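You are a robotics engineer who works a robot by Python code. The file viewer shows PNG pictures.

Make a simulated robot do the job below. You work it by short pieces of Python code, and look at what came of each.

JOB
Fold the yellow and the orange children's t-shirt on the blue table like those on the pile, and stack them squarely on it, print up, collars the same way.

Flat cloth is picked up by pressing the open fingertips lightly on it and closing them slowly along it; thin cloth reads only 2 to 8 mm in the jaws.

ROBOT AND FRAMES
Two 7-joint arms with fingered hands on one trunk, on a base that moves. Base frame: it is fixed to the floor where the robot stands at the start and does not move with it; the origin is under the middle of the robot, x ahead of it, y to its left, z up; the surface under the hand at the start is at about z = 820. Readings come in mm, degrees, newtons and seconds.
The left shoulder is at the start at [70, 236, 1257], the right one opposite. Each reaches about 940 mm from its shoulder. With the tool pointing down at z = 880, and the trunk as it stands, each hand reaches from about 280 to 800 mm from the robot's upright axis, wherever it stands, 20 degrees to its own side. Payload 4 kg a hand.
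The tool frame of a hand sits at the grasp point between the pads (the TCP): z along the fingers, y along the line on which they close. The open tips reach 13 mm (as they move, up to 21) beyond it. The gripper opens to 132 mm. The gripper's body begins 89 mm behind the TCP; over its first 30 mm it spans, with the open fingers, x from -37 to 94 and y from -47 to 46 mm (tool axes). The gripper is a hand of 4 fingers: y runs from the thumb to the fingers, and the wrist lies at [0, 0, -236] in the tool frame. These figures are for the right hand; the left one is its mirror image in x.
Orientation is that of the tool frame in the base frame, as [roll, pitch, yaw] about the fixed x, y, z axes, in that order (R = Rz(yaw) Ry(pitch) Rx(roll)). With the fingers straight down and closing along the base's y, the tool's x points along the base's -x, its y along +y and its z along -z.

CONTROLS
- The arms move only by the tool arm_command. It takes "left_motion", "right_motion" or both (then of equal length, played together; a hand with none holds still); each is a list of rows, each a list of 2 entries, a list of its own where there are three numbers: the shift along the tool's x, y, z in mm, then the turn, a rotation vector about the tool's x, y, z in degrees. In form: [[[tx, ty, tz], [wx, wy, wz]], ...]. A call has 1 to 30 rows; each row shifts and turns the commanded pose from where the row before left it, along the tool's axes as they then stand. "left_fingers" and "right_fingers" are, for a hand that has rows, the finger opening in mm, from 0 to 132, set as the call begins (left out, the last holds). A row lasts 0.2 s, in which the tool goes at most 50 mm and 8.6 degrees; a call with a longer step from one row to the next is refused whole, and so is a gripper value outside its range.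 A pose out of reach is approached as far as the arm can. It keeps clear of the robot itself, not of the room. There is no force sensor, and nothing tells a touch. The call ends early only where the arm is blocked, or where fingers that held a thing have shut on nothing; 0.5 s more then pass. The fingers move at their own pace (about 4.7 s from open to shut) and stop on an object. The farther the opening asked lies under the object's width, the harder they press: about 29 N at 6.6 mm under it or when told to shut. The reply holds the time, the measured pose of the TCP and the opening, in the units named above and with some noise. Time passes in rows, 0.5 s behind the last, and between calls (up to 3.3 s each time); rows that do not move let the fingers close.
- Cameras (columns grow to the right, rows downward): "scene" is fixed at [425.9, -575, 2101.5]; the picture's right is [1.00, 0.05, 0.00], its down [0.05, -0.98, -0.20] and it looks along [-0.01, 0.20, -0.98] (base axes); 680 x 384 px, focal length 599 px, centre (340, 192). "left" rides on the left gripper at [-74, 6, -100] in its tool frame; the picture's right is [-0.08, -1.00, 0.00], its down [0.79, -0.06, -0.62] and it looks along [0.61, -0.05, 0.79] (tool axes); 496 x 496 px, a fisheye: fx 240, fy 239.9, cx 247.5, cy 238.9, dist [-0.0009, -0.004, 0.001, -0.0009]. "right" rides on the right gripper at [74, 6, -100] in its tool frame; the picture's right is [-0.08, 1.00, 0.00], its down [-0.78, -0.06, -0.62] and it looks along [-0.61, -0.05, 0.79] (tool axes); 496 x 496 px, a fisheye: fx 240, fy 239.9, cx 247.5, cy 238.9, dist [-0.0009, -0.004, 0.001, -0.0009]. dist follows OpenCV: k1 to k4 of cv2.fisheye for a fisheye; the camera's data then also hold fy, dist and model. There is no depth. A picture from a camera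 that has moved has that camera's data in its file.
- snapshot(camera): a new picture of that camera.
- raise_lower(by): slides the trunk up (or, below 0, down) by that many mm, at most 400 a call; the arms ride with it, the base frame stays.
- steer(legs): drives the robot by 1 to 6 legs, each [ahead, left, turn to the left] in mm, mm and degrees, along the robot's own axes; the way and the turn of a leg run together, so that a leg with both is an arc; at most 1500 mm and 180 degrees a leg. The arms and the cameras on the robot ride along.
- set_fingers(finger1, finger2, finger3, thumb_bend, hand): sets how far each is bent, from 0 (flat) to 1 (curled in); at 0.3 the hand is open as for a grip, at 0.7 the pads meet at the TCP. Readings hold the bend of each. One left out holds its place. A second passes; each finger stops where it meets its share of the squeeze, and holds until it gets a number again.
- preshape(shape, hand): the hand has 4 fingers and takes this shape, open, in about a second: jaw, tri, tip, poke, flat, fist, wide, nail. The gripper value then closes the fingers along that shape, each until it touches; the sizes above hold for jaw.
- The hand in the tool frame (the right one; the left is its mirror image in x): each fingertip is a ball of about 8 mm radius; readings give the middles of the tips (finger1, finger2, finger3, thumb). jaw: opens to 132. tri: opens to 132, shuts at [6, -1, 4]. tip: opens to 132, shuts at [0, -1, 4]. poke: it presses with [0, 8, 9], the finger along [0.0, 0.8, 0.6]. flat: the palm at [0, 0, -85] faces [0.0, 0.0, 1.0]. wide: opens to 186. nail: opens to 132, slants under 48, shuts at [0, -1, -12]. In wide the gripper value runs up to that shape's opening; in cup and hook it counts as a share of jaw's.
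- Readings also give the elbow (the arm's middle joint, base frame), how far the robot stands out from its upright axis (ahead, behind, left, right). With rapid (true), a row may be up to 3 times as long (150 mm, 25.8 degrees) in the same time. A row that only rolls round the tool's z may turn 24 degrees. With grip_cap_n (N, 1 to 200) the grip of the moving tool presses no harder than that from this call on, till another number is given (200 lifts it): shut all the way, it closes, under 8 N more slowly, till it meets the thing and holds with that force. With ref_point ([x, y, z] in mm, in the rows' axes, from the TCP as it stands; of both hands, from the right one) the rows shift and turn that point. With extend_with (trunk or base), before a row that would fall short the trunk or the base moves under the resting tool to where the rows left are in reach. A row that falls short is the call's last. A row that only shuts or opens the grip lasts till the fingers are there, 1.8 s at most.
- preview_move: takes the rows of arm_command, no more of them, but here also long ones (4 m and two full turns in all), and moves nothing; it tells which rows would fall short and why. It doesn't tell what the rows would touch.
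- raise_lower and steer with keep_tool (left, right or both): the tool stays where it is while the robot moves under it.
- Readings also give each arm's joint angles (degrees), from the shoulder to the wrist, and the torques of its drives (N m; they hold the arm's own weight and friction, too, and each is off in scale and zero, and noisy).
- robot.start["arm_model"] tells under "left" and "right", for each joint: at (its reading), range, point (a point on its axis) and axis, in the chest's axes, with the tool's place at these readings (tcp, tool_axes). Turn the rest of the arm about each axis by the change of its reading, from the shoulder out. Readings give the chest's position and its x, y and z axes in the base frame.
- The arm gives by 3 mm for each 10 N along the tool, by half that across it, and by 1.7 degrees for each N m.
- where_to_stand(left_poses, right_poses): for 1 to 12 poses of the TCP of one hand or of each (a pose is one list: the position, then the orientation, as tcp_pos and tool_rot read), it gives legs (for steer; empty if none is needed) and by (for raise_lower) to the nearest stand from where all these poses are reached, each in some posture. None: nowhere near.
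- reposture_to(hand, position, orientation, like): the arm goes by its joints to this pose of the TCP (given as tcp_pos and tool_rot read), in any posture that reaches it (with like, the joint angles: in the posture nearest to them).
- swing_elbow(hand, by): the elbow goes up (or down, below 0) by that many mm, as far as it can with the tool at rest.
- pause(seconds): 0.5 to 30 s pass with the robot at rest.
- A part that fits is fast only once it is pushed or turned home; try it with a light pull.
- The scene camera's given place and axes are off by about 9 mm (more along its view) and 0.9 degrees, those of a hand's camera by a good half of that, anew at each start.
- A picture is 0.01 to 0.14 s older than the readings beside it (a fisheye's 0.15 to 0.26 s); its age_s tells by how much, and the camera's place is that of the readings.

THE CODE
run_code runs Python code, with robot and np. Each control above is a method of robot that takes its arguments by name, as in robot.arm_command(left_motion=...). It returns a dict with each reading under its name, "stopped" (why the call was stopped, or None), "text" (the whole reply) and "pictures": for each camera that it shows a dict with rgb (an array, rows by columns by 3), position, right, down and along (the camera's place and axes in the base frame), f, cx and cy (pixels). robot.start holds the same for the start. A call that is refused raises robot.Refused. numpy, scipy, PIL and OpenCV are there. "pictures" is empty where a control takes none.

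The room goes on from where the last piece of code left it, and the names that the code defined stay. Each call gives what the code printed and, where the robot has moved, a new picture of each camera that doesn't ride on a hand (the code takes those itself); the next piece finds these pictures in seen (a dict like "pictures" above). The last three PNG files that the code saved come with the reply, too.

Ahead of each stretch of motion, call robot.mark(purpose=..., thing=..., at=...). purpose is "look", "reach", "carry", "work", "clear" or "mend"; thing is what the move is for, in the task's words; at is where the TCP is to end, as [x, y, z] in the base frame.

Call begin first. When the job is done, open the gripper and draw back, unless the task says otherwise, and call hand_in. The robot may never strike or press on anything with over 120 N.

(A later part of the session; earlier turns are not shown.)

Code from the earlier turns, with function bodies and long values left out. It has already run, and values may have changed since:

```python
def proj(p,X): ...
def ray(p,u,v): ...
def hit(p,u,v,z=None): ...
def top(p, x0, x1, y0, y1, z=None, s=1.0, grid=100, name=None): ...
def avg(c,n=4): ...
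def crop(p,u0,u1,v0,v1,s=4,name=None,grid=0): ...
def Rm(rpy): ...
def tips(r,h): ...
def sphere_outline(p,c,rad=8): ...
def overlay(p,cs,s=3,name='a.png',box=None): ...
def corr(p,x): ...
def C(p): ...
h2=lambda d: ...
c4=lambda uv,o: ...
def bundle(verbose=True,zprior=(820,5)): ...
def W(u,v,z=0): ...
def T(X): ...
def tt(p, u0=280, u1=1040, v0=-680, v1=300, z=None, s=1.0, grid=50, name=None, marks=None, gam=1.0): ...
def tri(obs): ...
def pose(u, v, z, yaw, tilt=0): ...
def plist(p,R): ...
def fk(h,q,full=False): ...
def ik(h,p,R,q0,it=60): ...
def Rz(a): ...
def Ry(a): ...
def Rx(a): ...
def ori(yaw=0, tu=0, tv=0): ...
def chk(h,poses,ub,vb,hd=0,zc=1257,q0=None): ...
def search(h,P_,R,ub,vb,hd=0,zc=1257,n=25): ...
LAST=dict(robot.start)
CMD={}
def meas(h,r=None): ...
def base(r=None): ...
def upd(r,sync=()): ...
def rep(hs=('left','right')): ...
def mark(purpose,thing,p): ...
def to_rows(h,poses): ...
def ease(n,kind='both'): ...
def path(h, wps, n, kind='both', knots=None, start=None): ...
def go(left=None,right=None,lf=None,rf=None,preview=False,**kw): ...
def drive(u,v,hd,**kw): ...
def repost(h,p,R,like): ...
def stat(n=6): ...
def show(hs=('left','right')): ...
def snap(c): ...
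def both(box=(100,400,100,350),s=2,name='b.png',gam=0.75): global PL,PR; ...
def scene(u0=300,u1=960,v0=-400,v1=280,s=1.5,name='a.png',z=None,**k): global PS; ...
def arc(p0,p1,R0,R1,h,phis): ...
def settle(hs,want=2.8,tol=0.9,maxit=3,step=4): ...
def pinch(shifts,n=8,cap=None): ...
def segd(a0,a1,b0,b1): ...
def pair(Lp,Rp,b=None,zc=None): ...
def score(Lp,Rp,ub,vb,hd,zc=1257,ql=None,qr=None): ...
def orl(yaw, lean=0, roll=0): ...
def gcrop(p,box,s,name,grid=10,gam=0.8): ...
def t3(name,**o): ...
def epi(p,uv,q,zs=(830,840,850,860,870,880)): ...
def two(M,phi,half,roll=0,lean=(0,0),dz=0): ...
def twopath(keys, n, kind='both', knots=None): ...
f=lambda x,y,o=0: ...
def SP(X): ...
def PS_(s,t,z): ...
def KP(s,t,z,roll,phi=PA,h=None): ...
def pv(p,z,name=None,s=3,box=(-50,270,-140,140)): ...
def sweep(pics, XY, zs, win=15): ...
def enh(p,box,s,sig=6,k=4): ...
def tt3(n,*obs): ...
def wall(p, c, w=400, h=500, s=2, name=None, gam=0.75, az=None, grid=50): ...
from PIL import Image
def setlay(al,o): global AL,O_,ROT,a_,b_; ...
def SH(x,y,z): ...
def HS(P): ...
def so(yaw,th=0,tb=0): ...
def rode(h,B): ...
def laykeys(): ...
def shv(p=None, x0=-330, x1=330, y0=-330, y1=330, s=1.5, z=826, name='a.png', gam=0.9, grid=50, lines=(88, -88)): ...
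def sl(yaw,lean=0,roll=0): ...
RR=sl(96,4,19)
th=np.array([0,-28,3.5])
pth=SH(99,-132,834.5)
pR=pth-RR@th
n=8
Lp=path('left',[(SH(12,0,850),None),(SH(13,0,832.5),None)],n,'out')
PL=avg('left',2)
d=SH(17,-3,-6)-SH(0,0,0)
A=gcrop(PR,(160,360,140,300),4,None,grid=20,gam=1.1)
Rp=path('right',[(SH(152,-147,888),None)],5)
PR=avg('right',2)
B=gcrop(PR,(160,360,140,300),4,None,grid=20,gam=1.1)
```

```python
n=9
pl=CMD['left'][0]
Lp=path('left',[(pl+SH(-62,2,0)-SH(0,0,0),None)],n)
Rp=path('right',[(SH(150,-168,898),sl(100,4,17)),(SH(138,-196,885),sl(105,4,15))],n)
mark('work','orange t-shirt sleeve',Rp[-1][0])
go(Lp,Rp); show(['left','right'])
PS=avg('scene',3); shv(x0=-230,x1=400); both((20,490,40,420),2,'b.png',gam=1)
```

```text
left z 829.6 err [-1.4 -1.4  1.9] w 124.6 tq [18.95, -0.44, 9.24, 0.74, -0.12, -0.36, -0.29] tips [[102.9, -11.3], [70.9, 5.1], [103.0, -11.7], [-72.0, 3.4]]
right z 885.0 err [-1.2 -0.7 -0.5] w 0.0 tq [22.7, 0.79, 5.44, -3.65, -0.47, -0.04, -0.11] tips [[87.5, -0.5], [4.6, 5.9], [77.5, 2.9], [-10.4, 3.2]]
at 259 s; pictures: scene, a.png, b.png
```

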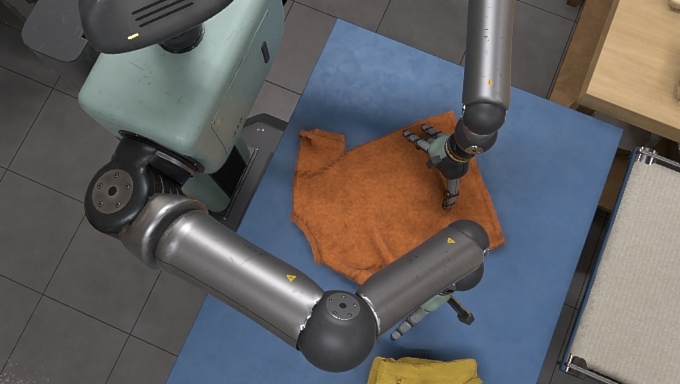

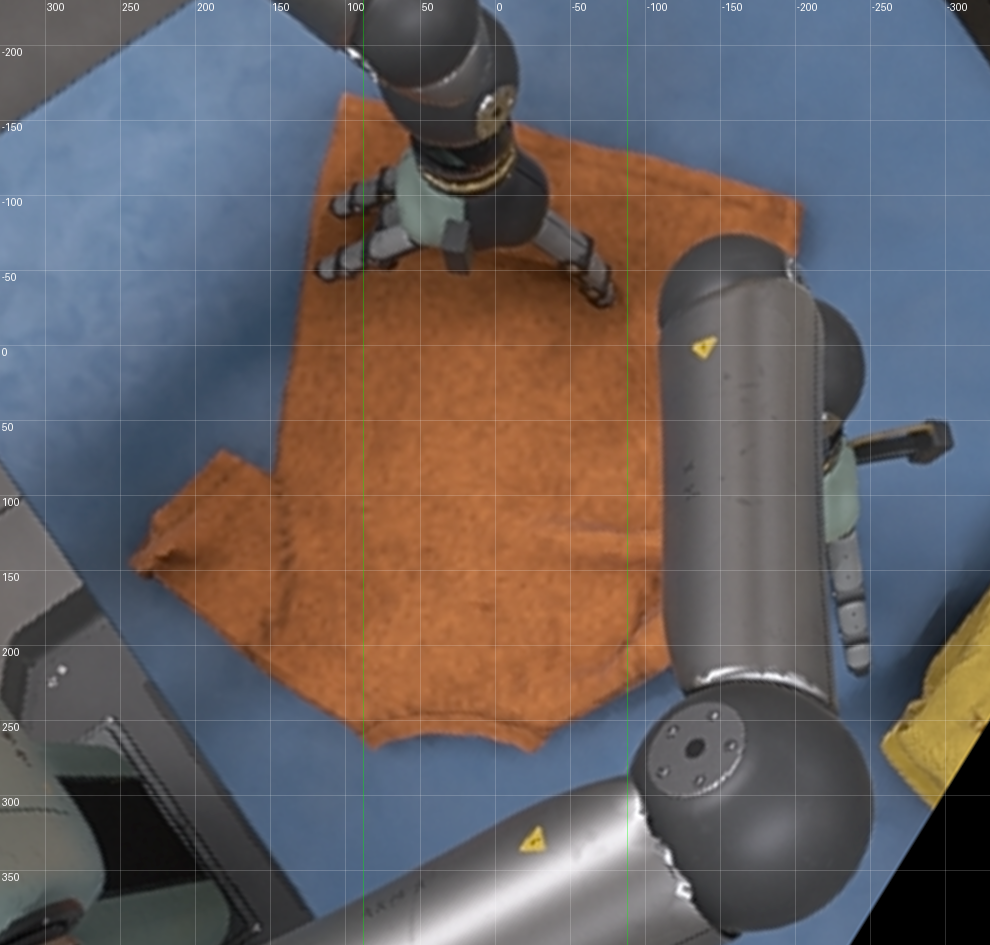

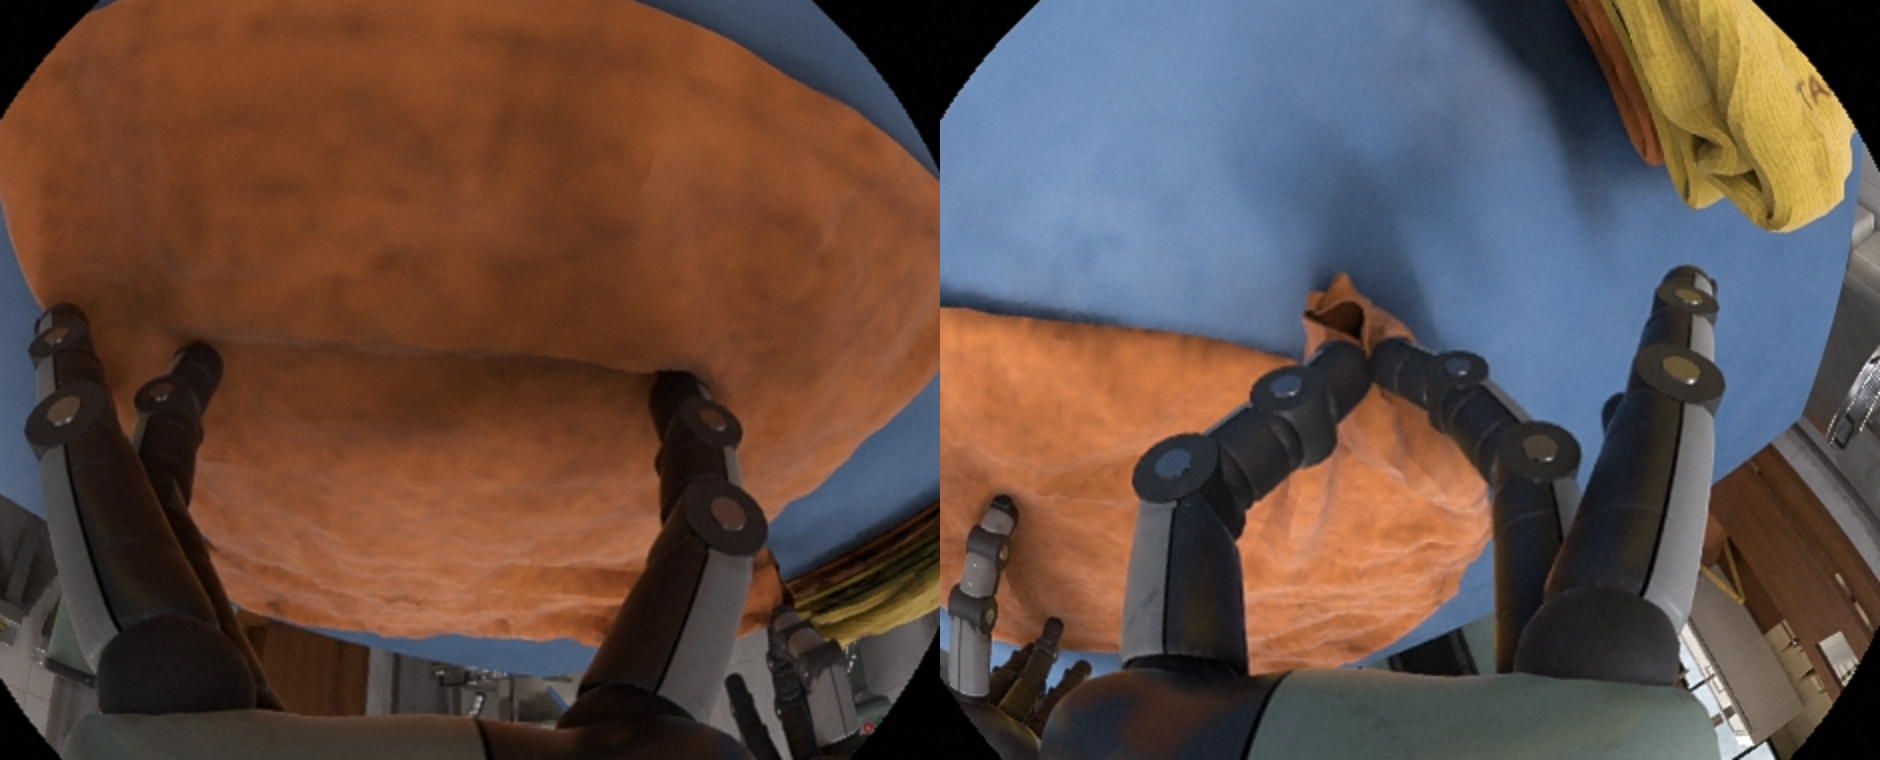

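```python
n=8
pl=CMD['left'][0]
Lp=path('left',[(SH(-97,25,pl[2]),sl(-3,-12,0))],n)
Rp=path('right',[(SH(165,-203,886),sl(98,4,26))],n)
r=robot.preview_move(left_motion=to_rows('left',Lp),right_motion=to_rows('right',Rp)); print(r['text'][:500])
print([ (Rp[-1][0]+Rp[-1][1]@t).round(0) for t in np.array(LAST['right_fingertips'])])
mark('work','orange t-shirt',Rp[-1][0])
if 'every row is in reach' in r['text']:
    go(Lp,Rp); show(['left','right'])
    PS=avg('scene',3); shv(x0=-260,x1=370); both((20,490,40,420),2,'b.png',gam=1)
```

```text
every row is in reach
left fingertips at the last pose, as now bent (base frame): [[596.0, -95.0, 837.0], [591.0, -136.0, 825.0], [558.0, -118.0, 846.0], [665.0, -258.0, 826.0]]
right fingertips at the last pose, as now bent (base frame): [[499.0, -603.0, 922.0], [535.0, -536.0, 883.0], [473.0, -563.0, 919.0], [545.0, -526.0, 878.0]]
[array([ 680., -388.,  923.]), array([ 691., -313.,  883.]), array([ 642., -359.,  919.]), array([ 697., -299.,  879.])]
left z 829.6 err [-0.8 -0.9  3.7] w 124.0 tq [17.65, -1.64, 8.17, 0.03, 0.19, -0.44, -0.28] tips [[98.8, -9.3], [65.5, 7.5], [99.2, -9.4], [-66.3, 4.9]]
right z 886.0 err [-1.2 -0.9  0.4] w 0.0 tq [23.46, 1.2, 4.6, -4.19, -0.84, -0.04, -0.12] tips [[87.5, -0.5], [4.6, 5.9], [77.5, 2.9], [-10.4, 3.2]]
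at 262 s; pictures: scene, a.png, b.png
```

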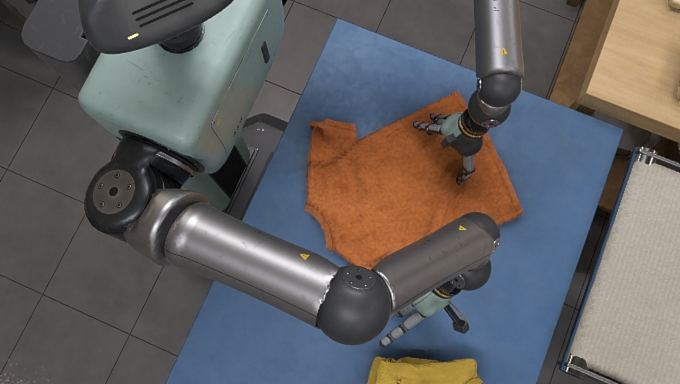

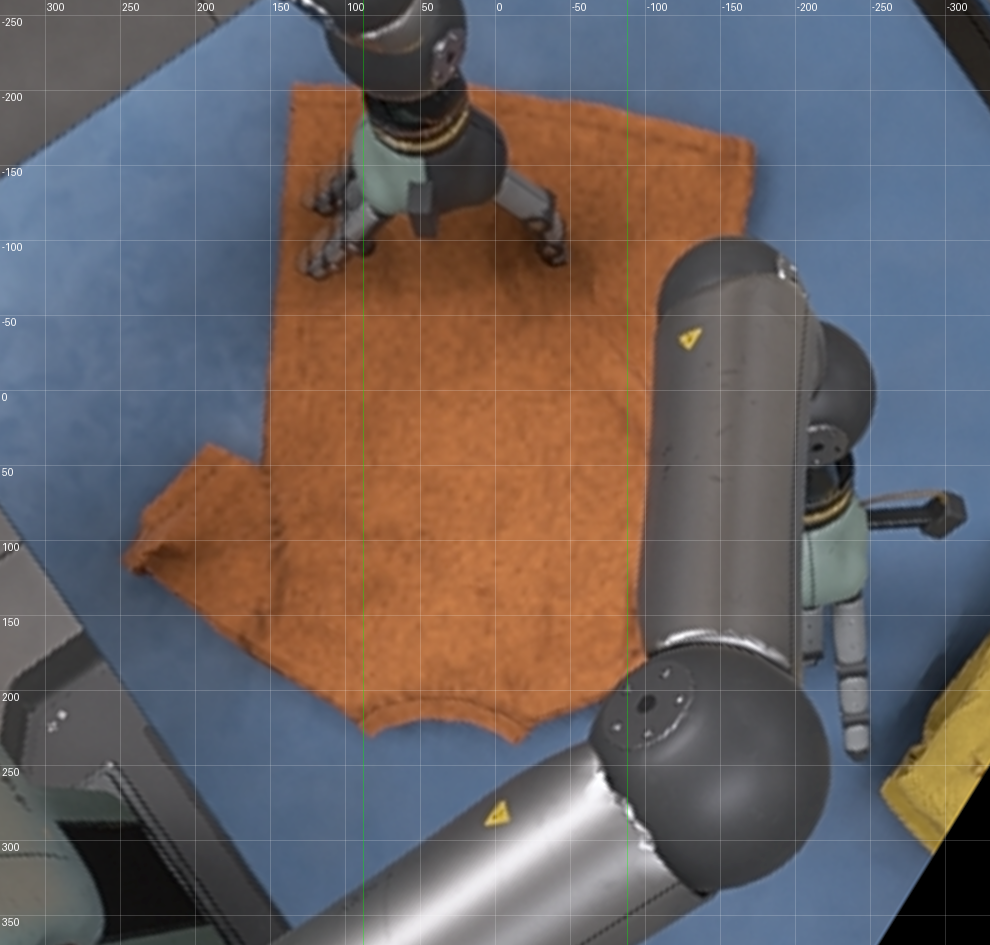

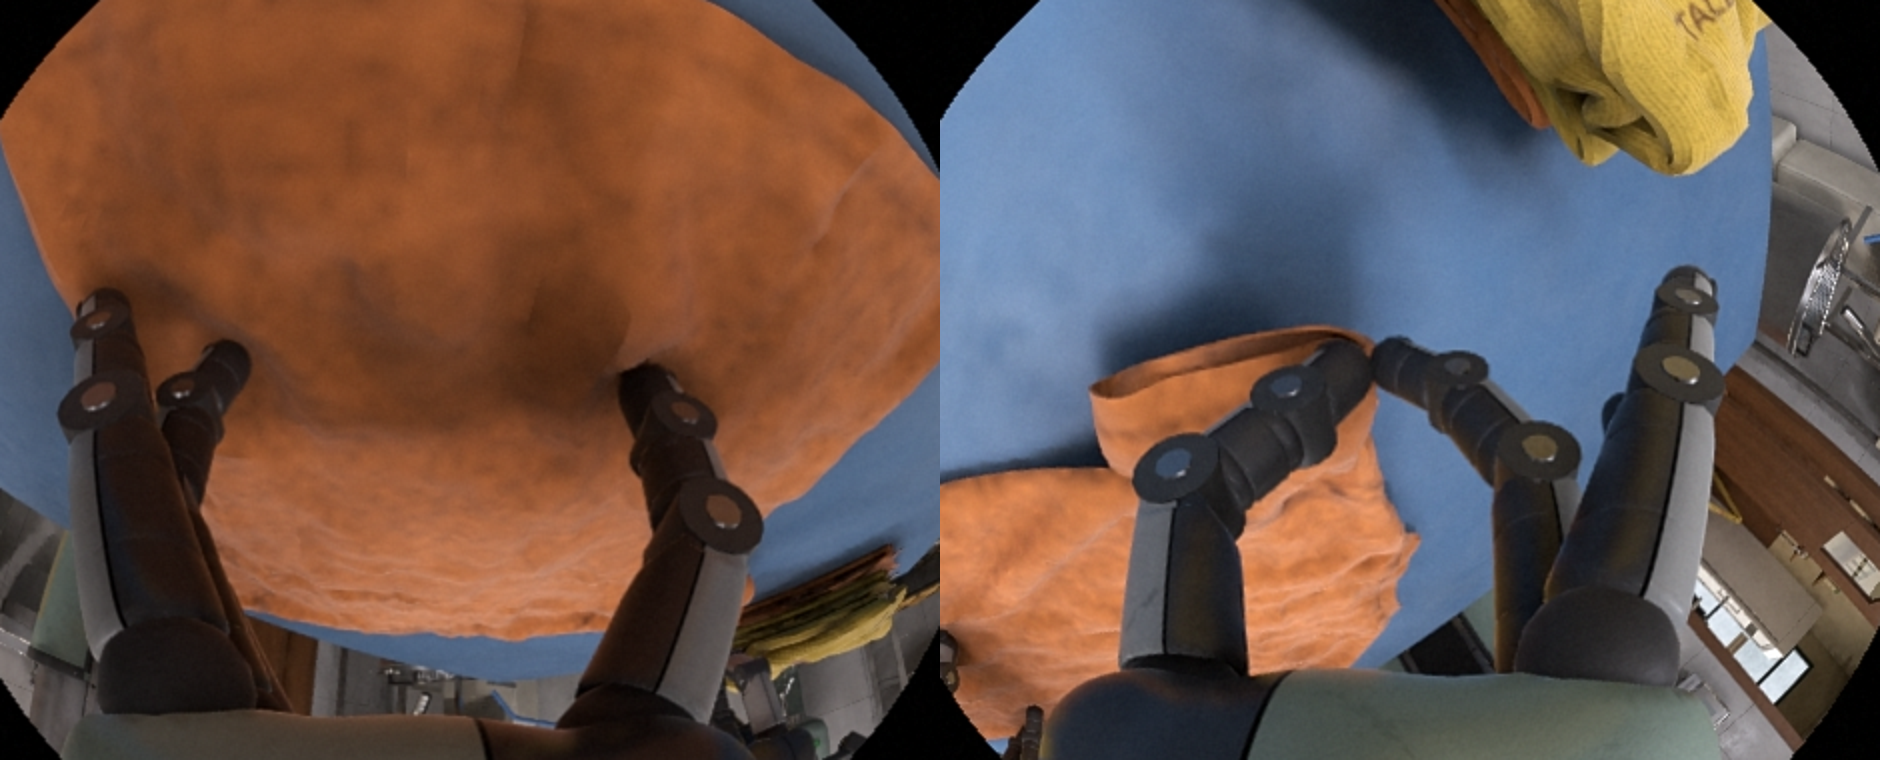

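```python
pts=dict(hemL=SH(-204,135,826),hemR=SH(-166,-172,826),colL=SH(229,83,826),colR=SH(235,-14,826),pitL=SH(50,155,826),tipL=SH(117,247,826))
o=SH(20,8,0); setlay(228,o[:2]); print(O_)
for k,v in pts.items(): print(k,HS(v).round(0))
print('R',HS(CMD['right'][0]).round(0))
pl,Rl=CMD['left']
RL=sl(35,10,0)
Lp=path('left',[(pl+[0,0,30],None),(SH(-190,-140,885),RL)],12)
r=robot.preview_move(left_motion=to_rows('left',Lp)); print(r['text'][:300])
pair(Lp[3::4],[CMD['right']]*3)
```

```text
[603.97525492 -66.79442939   0.        ]
hemL [-207.  153.  826.]
hemR [-207. -156.  826.]
colL [217.  49. 826.]
colR [211. -48. 826.]
pitL [ 48. 142. 826.]
tipL [125. 225. 826.]
R [ 118. -227.  886.]
every row is in reach
left fingertips at the last pose, as now bent (base frame): [[707.0, -252.0, 891.0], [719.0, -282.0, 879.0], [685.0, -292.0, 883.0], [831.0, -341.0, 881.0]]
L ([95, 34, -112, 102, -67, 7, -56], 0, 0, 17) R ([103, 6, -135, 78, -78, 28, -91], 0, 0, 6) gap 250
L ([99, 17, -117, 84, -70, 10, -41], 0, 0, 14) R ([103, 6, -135, 78, -78, 28, -91], 0, 0, 6) gap 168
L ([93, -5, -122, 42, -77, 19, -49], 0, 0, 7) R ([103, 6, -135, 78, -78, 28, -91], 0, 0, 6) gap 120
at 262 s; pictures: scene
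```

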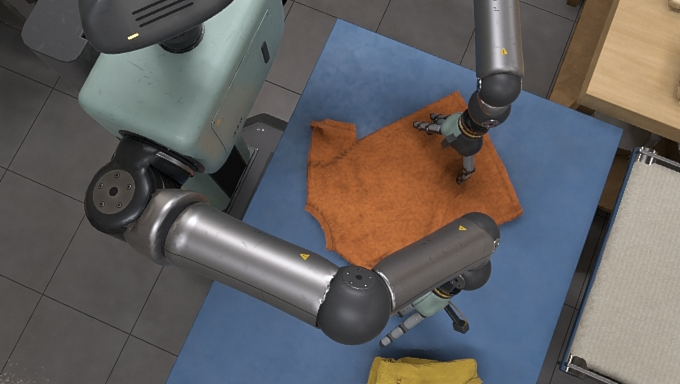

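```python
RL=sl(35,-12,0); RR=sl(108,4,15)
n=12
Lp=path('left',[(pl+[0,0,28],None),(SH(-186,-135,880),RL)],n)
Rp=path('right',[(SH(112,-205,903),RR)],n)
pair(Lp[3::4],Rp[3::4])
print([ (Rp[-1][0]+Rp[-1][1]@t).round(0) for t in np.array(LAST['right_fingertips'])])
r=robot.preview_move(left_motion=to_rows('left',Lp),right_motion=to_rows('right',Rp)); print(r['text'][:100])
mark('reach','orange t-shirt hem corner',SH(-195,-146,833))
if 'every row is in reach' in r['text']:
    go(Lp,Rp,lf=40); show(['left','right'])
    PS=avg('scene',3); shv(x0=-280,x1=330); both((20,490,40,420),2,'b.png',gam=1)
```

```text
L ([93, 37, -110, 101, -66, 9, -59], 0, 0, 18) R ([105, 10, -132, 82, -76, 26, -89], 0, 0, 8) gap 284
L ([93, 28, -108, 85, -66, 13, -49], 0, 0, 18) R ([106, 14, -129, 89, -74, 22, -87], 0, 0, 10) gap 261
L ([91, 13, -110, 56, -67, 21, -51], 0, 0, 17) R ([107, 18, -127, 92, -73, 20, -87], 0, 0, 11) gap 264
[array([ 669., -374.,  924.]), array([ 679., -293.,  898.]), array([ 630., -347.,  922.]), array([ 685., -279.,  897.])]
every row is in reach
left fingertips at the last pose, as now bent (base frame): [[701.0, -249.0, 8
STOPPED: stopped in row 5 (left hand): the held thing left the tool; the commanded pose is now the measured one
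t: 263.1
left_tcp_pos: [632.6, -199.1, 865.0]
left_tool_rot: [180.0, -12.1, -143.5]
left_width: 28.5
left_shape: tip
left_bend: [0.05, 0.63, 0.06, 0.61]
left_fingertips: [[-23.2, 98.8, -9.3], [0.5, 20.3, 3.6], [22.7, 97.8, -8.5], [0.1, -22.2, 2.6]]
left_joint angles: [101.6, 34.6, -122.6, 104.6, -55.5, 12.6, -53.9]
left_joint torques: [19.77, -0.49, 10.42, 0.84, -0.11, 0.35, -0.22]
left_elbow: [619.9, 89.1, 1303.0]
right_tcp_pos: [538.9, -525.5, 890.7]
right_tool_rot: [156.9, 3.9, -47.4]
right_width: 0.0
right_shape: tip
right_bend: [0.16, 0.71, 0.26, 0.69]
right_fingertips: [[23.5, 87.5, -0.5
left z 880.0 err [-166.6   55.1  -15. ] w 28.5 tq [19.77, -0.49, 10.42, 0.84, -0.11, 0.35, -0.22] tips [[98.8, -9.3], [20.3, 3.6], [97.8, -8.5], [-22.2, 2.6]]
right z 903.0 err [  8.  -15.1 -12.3] w 0.0 tq [23.24, 1.18, 5.14, -3.51, -0.81, -0.02, -0.03] tips [[87.5, -0.5], [4.6, 5.9], [77.5, 2.9], [-10.4, 3.2]]
at 263 s; pictures: scene, a.png, b.png
```

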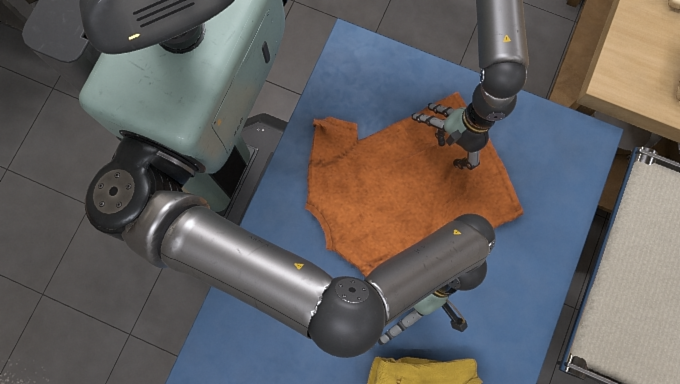

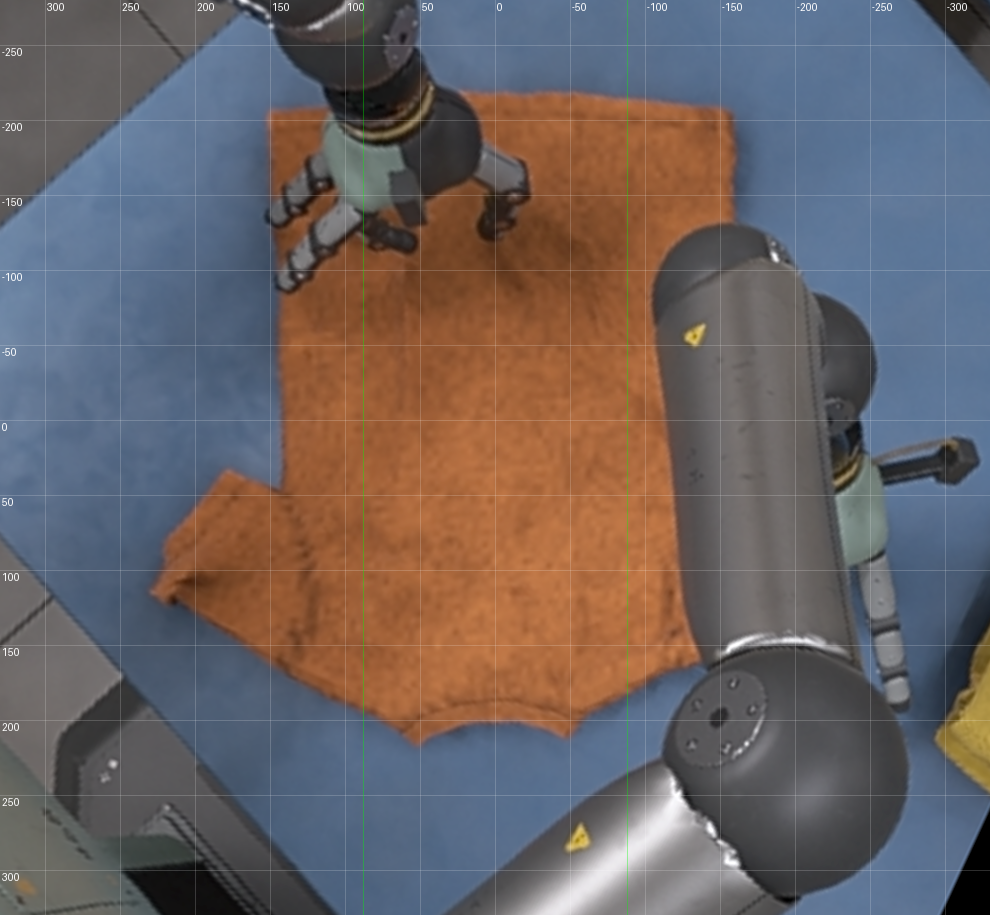

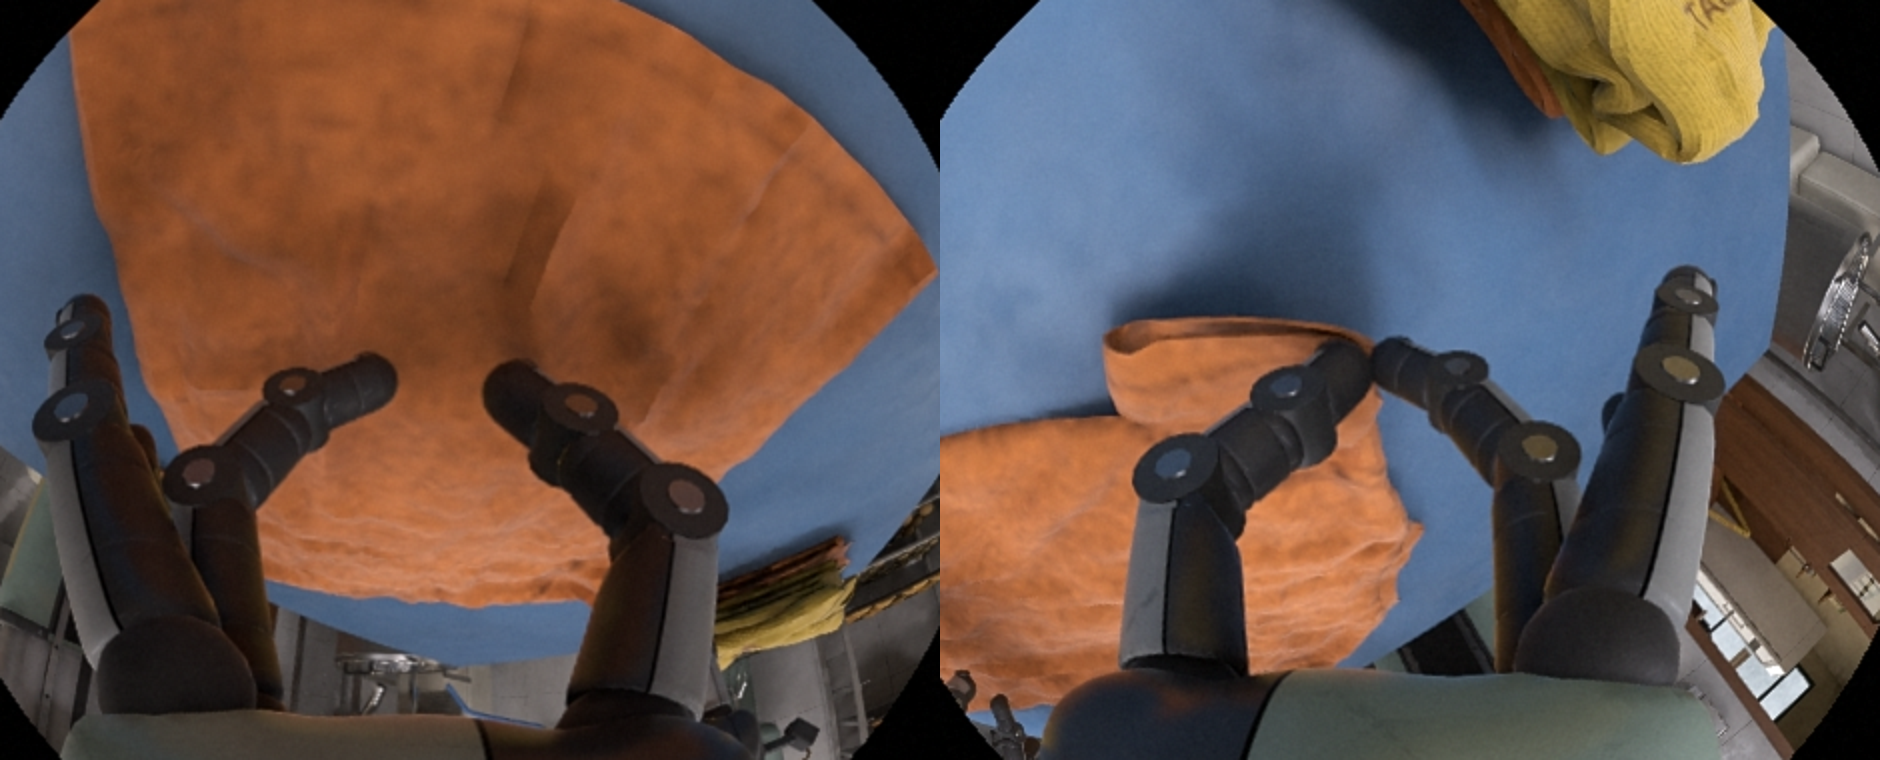

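```python
for h in ('left','right'): CMD[h]=meas(h)
_go=go
def go(left=None,right=None,lf=None,rf=None,preview=False,**kw):
    r=_go(left,right,lf,rf,preview,**kw)
    if not preview and r.get('stopped'):
        for h in ('left','right'): CMD[h]=meas(h)
    return r
n=9
Lp=path('left',[(SH(-186,-135,880),RL)],n)
Rp=path('right',[(SH(112,-205,903),RR)],n)
go(Lp,Rp,lf=40); show(['left','right'])
PS=avg('scene',3); shv(x0=-280,x1=330); both((20,490,40,420),2,'b.png',gam=1)
shv(PL,x0=-250,x1=-100,y0=-210,y1=-50,s=5,z=826,name='c.png',grid=10,gam=1)
```

```text
left z 880.0 err [-0.   0.1  0.8] w 38.9 tq [25.72, -1.26, 9.94, -1.51, 0.14, 0.2, -0.22] tips [[100.7, -10.9], [28.0, 5.7], [102.3, -11.6], [-29.6, 4.4]]
right z 903.0 err [-0.2 -0.6 -0.3] w 0.0 tq [22.02, 0.41, 6.18, -3.54, -0.62, 0.11, -0.03] tips [[87.5, -0.5], [4.6, 5.9], [77.5, 2.9], [-10.4, 3.2]]
at 266 s; pictures: scene, a.png, b.png, c.png
```

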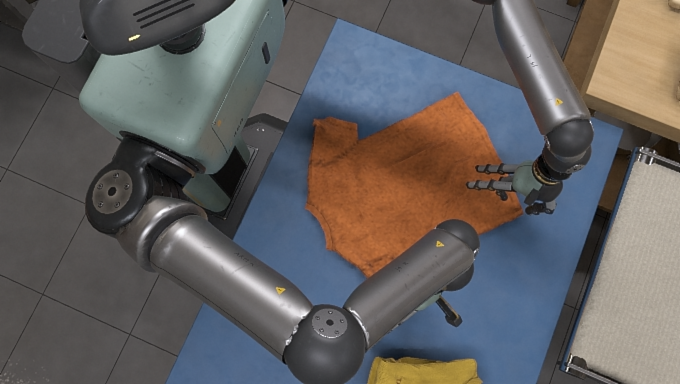

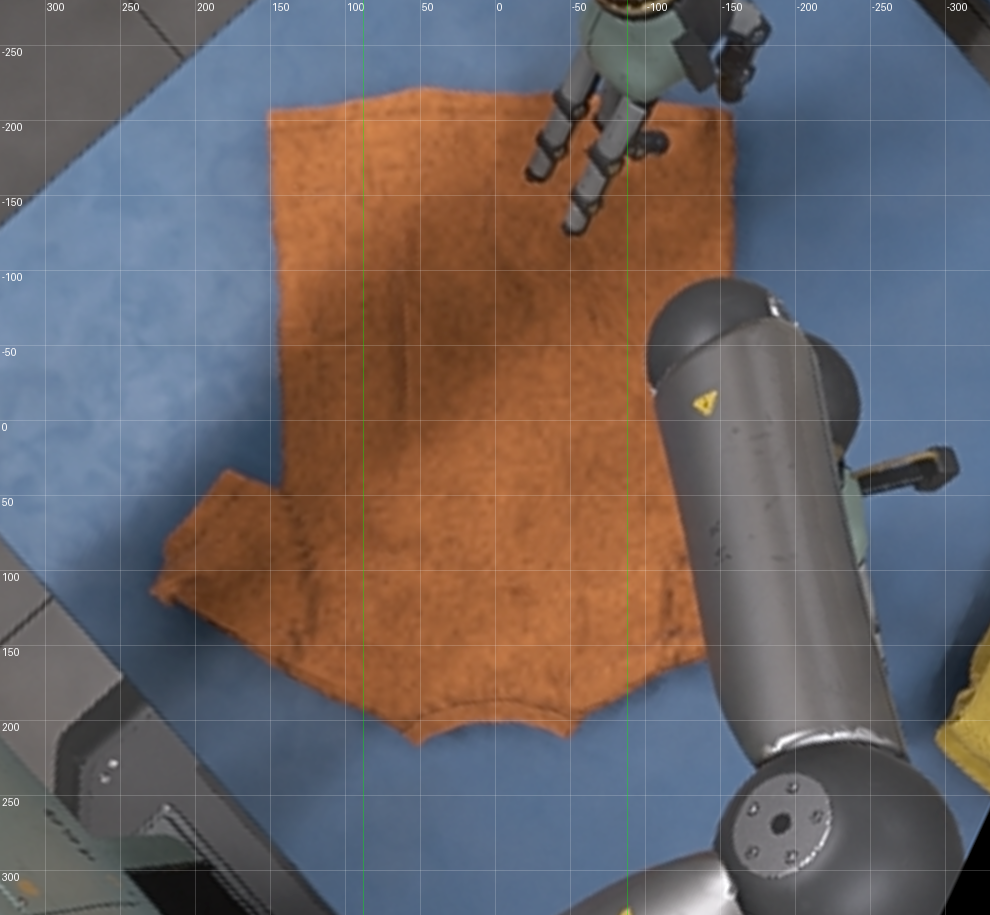

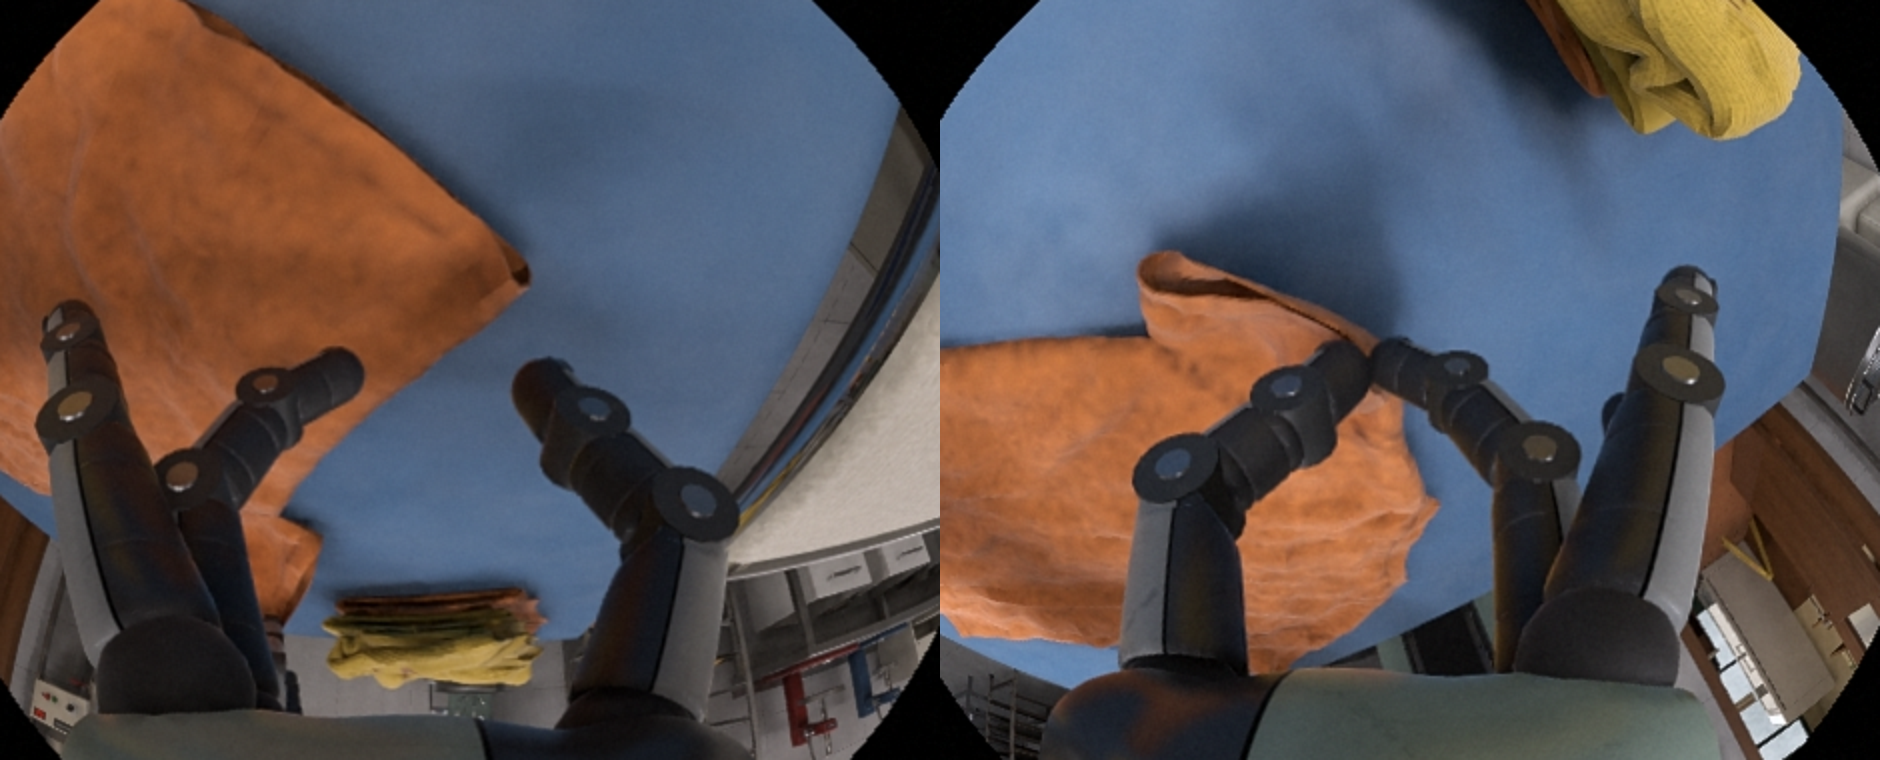

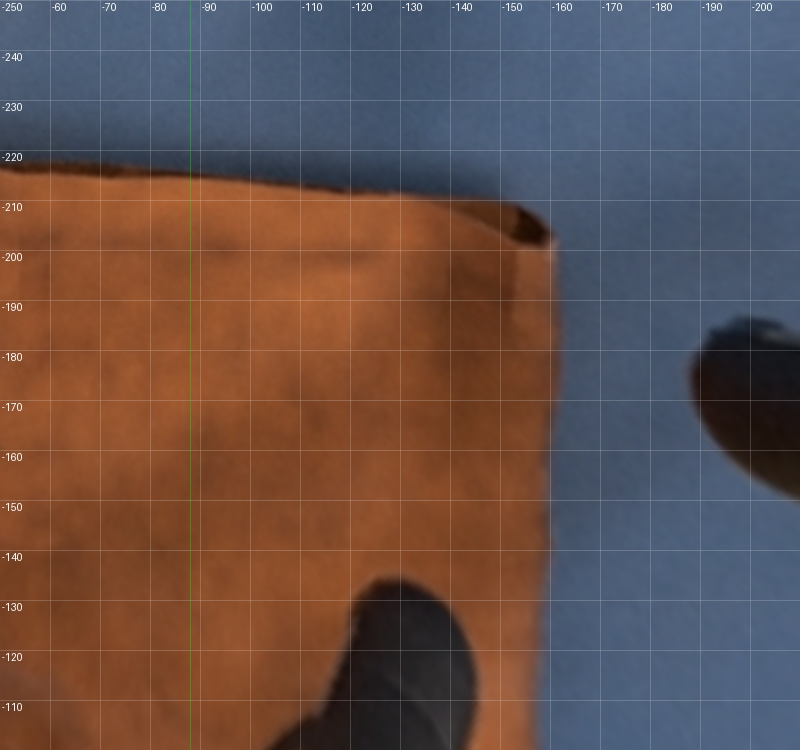

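```python
RL=sl(20,-8,5)
pf=SH(-185,-130,829.5); pL=pf-RL@np.array([0,20.5,5])
print(HS(pL).round(1),HS(pL+RL@[0,-22.5,4]).round(1))
Lp=path('left',[(pL+[0,0,18],RL),(pL,RL)],7,'out')
go(Lp,None,lf=28); show(['left'])
settle(['left'],want=2.6)
PL=avg('left',2); gcrop(PL,(150,350,140,300),5,'a.png',grid=20,gam=1)
```

```text
[-192.7 -149.4  832.7] [-199.6 -170.4  826.8]
left z 832.7 err [ 2.2 -1.1  1.2] w 28.3 tq [25.06, -0.94, 4.83, -2.98, -0.28, 0.28, -0.22] tips [[100.0, -8.6], [20.1, 5.2], [103.6, -12.5], [-22.9, 2.9]]
left z 831.0 err [ 2.6 -1.2  2.7] w 27.9 tq [23.84, -0.34, 5.31, -1.9, -0.37, 0.06, -0.18] tips [[100.0, -8.6], [20.1, 5.2], [103.6, -12.5], [-22.9, 2.9]]
at 268 s; pictures: scene, a.png
```

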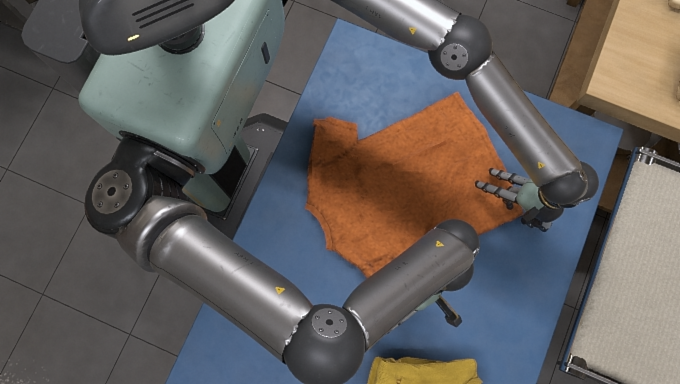

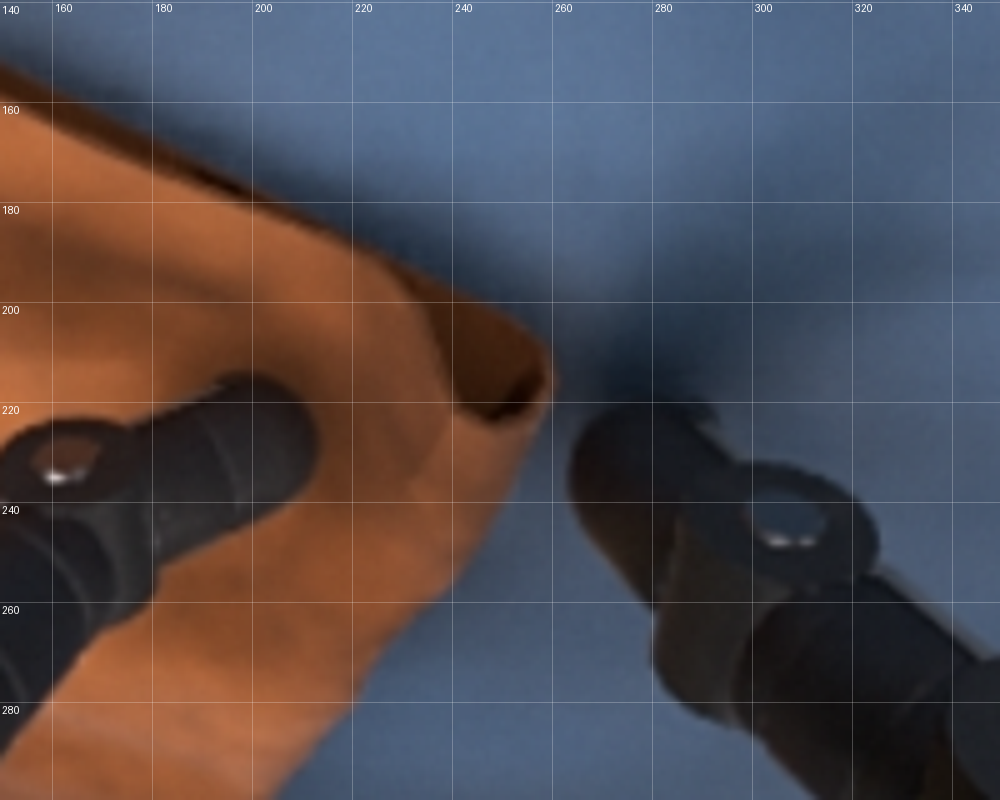

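```python
mark('work','orange t-shirt side fold',SH(-195,-55,850))
d=CMD['left'][1]@np.array([0,12,0.]); d[2]=0; d+=5*a_
pinch({'left':d},7)
PL=avg('left',2); A=gcrop(PL,(150,350,140,300),4,None,grid=20,gam=1)
print(HS(CMD['left'][0]).round(0))
Lp=path('left',[(SH(-186,-126,866),sl(12,-6,4))],4,'in')
go(Lp,None); show(['left'])
PL=avg('left',2); B=gcrop(PL,(150,350,140,300),4,None,grid=20,gam=1)
Image.fromarray(np.hstack([np.array(A),np.array(B)])).save('a.png')
```

```text
left z 831.0 err [ 1.4 -0.8  2.4] w 0.0 tq [23.28, -1.23, 5.92, -2.11, -0.5, 0.4, -0.21] tips [[99.6, -8.4], [6.9, 6.8], [103.6, -12.5], [-11.1, 4.3]]
[-184. -138.  831.]
left z 866.0 err [ 0.9 -0.8  0.4] w 0.0 tq [25.36, -1.26, 7.68, -2.18, -0.34, 0.32, -0.26] tips [[82.1, 1.7], [6.9, 6.8], [84.0, 1.8], [-9.4, 4.2]]
at 272 s; pictures: scene, a.png
```

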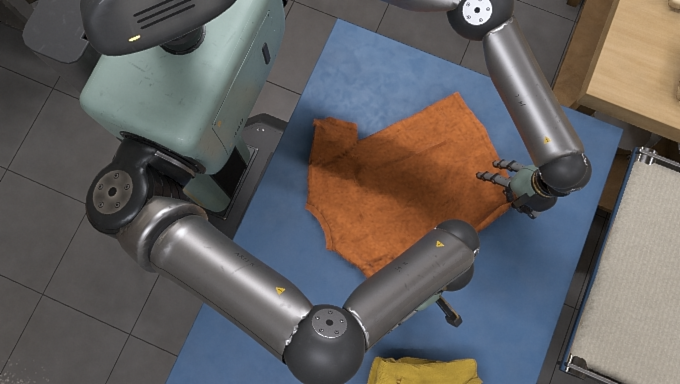

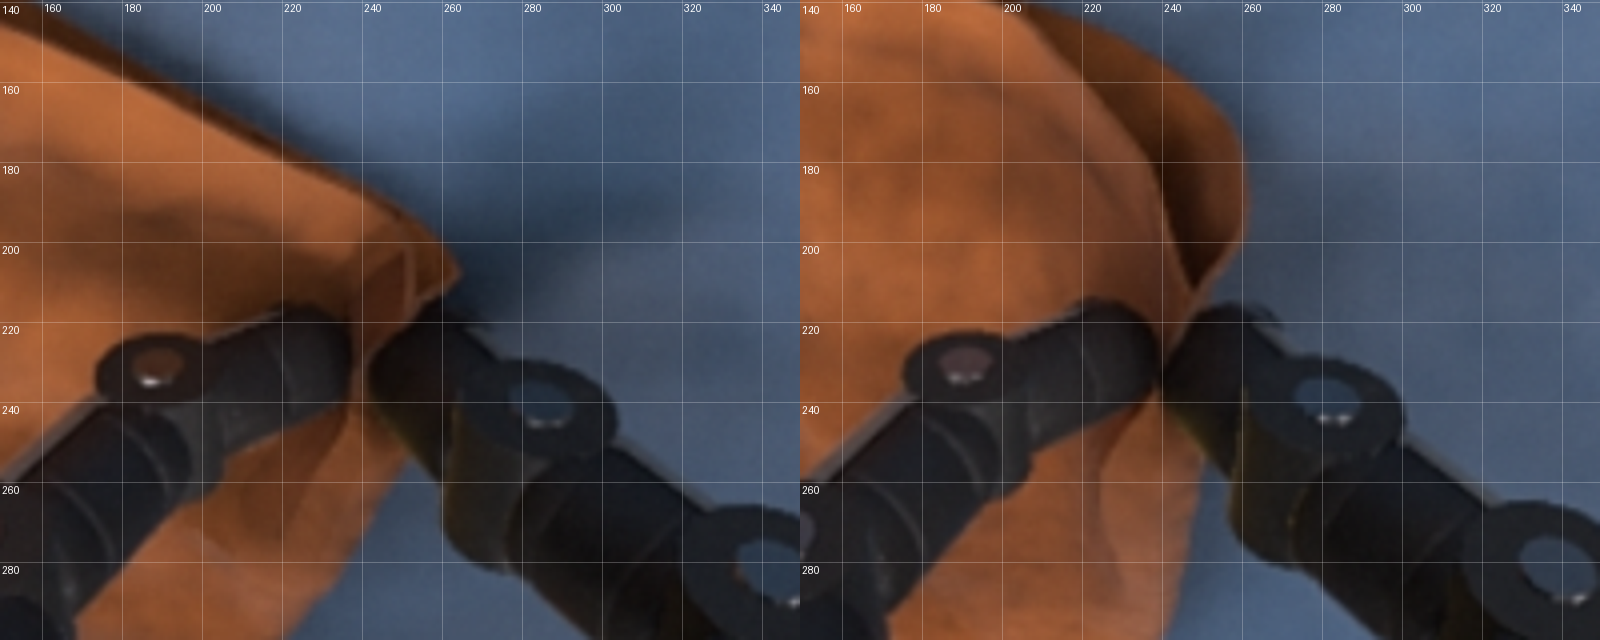

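```python
n=14
Lk=[(SH(-190,-112,880),None),(SH(-193,-92,888),sl(3,-4,3)),(SH(-195,-72,884),sl(-4,-2,2)),(SH(-195,-58,870),sl(-10,0,2))]
Rk=[(SH(113,-160,945),sl(112,4,15)),(SH(114,-92,968),sl(117,3,15)),(SH(115,-25,945),sl(122,2,17)),(SH(115,16,900),sl(125,0,18))]
kn=[0,.25,.5,.77,1]
Lp=path('left',Lk,n,knots=kn); Rp=path('right',Rk,n,knots=kn)
pair(Lp[3::5],Rp[3::5])
r=robot.preview_move(left_motion=to_rows('left',Lp),right_motion=to_rows('right',Rp)); print(r['text'][:100])
if 'every row is in reach' in r['text']:
    go(Lp,Rp); show(['left','right'])
    PS=avg('scene',3); shv(x0=-280,x1=330); both((20,490,20,420),2,'b.png',gam=1)
```

```text
L ([94, 5, -121, 49, -71, 30, -74], 0, 0, 13) R ([114, 16, -126, 101, -72, 24, -82], 0, 0, 12) gap 235
L ([97, 14, -118, 67, -71, 19, -81], 0, 0, 13) R ([118, 4, -120, 116, -68, 24, -65], 0, 0, 16) gap 236
L ([96, 18, -116, 74, -70, 12, -86], 0, 0, 14) R ([110, -7, -119, 115, -68, 16, -57], 0, 0, 16) gap 241
every row is in reach
left fingertips at the last pose, as now bent (base frame): [[739.0, -152.0, 8
left z 870.0 err [-0.4  0.5  0.2] w 0.0 tq [24.35, -0.92, 9.6, -0.51, -0.42, 0.12, -0.17] tips [[78.6, 4.1], [6.9, 6.8], [77.9, 4.7], [-9.4, 4.2]]
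right z 900.0 err [-0.5 -0.   0.2] w 0.0 tq [16.74, 3.71, 5.71, -1.38, -0.47, 0.11, -0.09] tips [[87.5, -0.5], [4.6, 5.9], [77.5, 2.9], [-10.0, 3.1]]
at 275 s; pictures: scene, a.png, b.png
```

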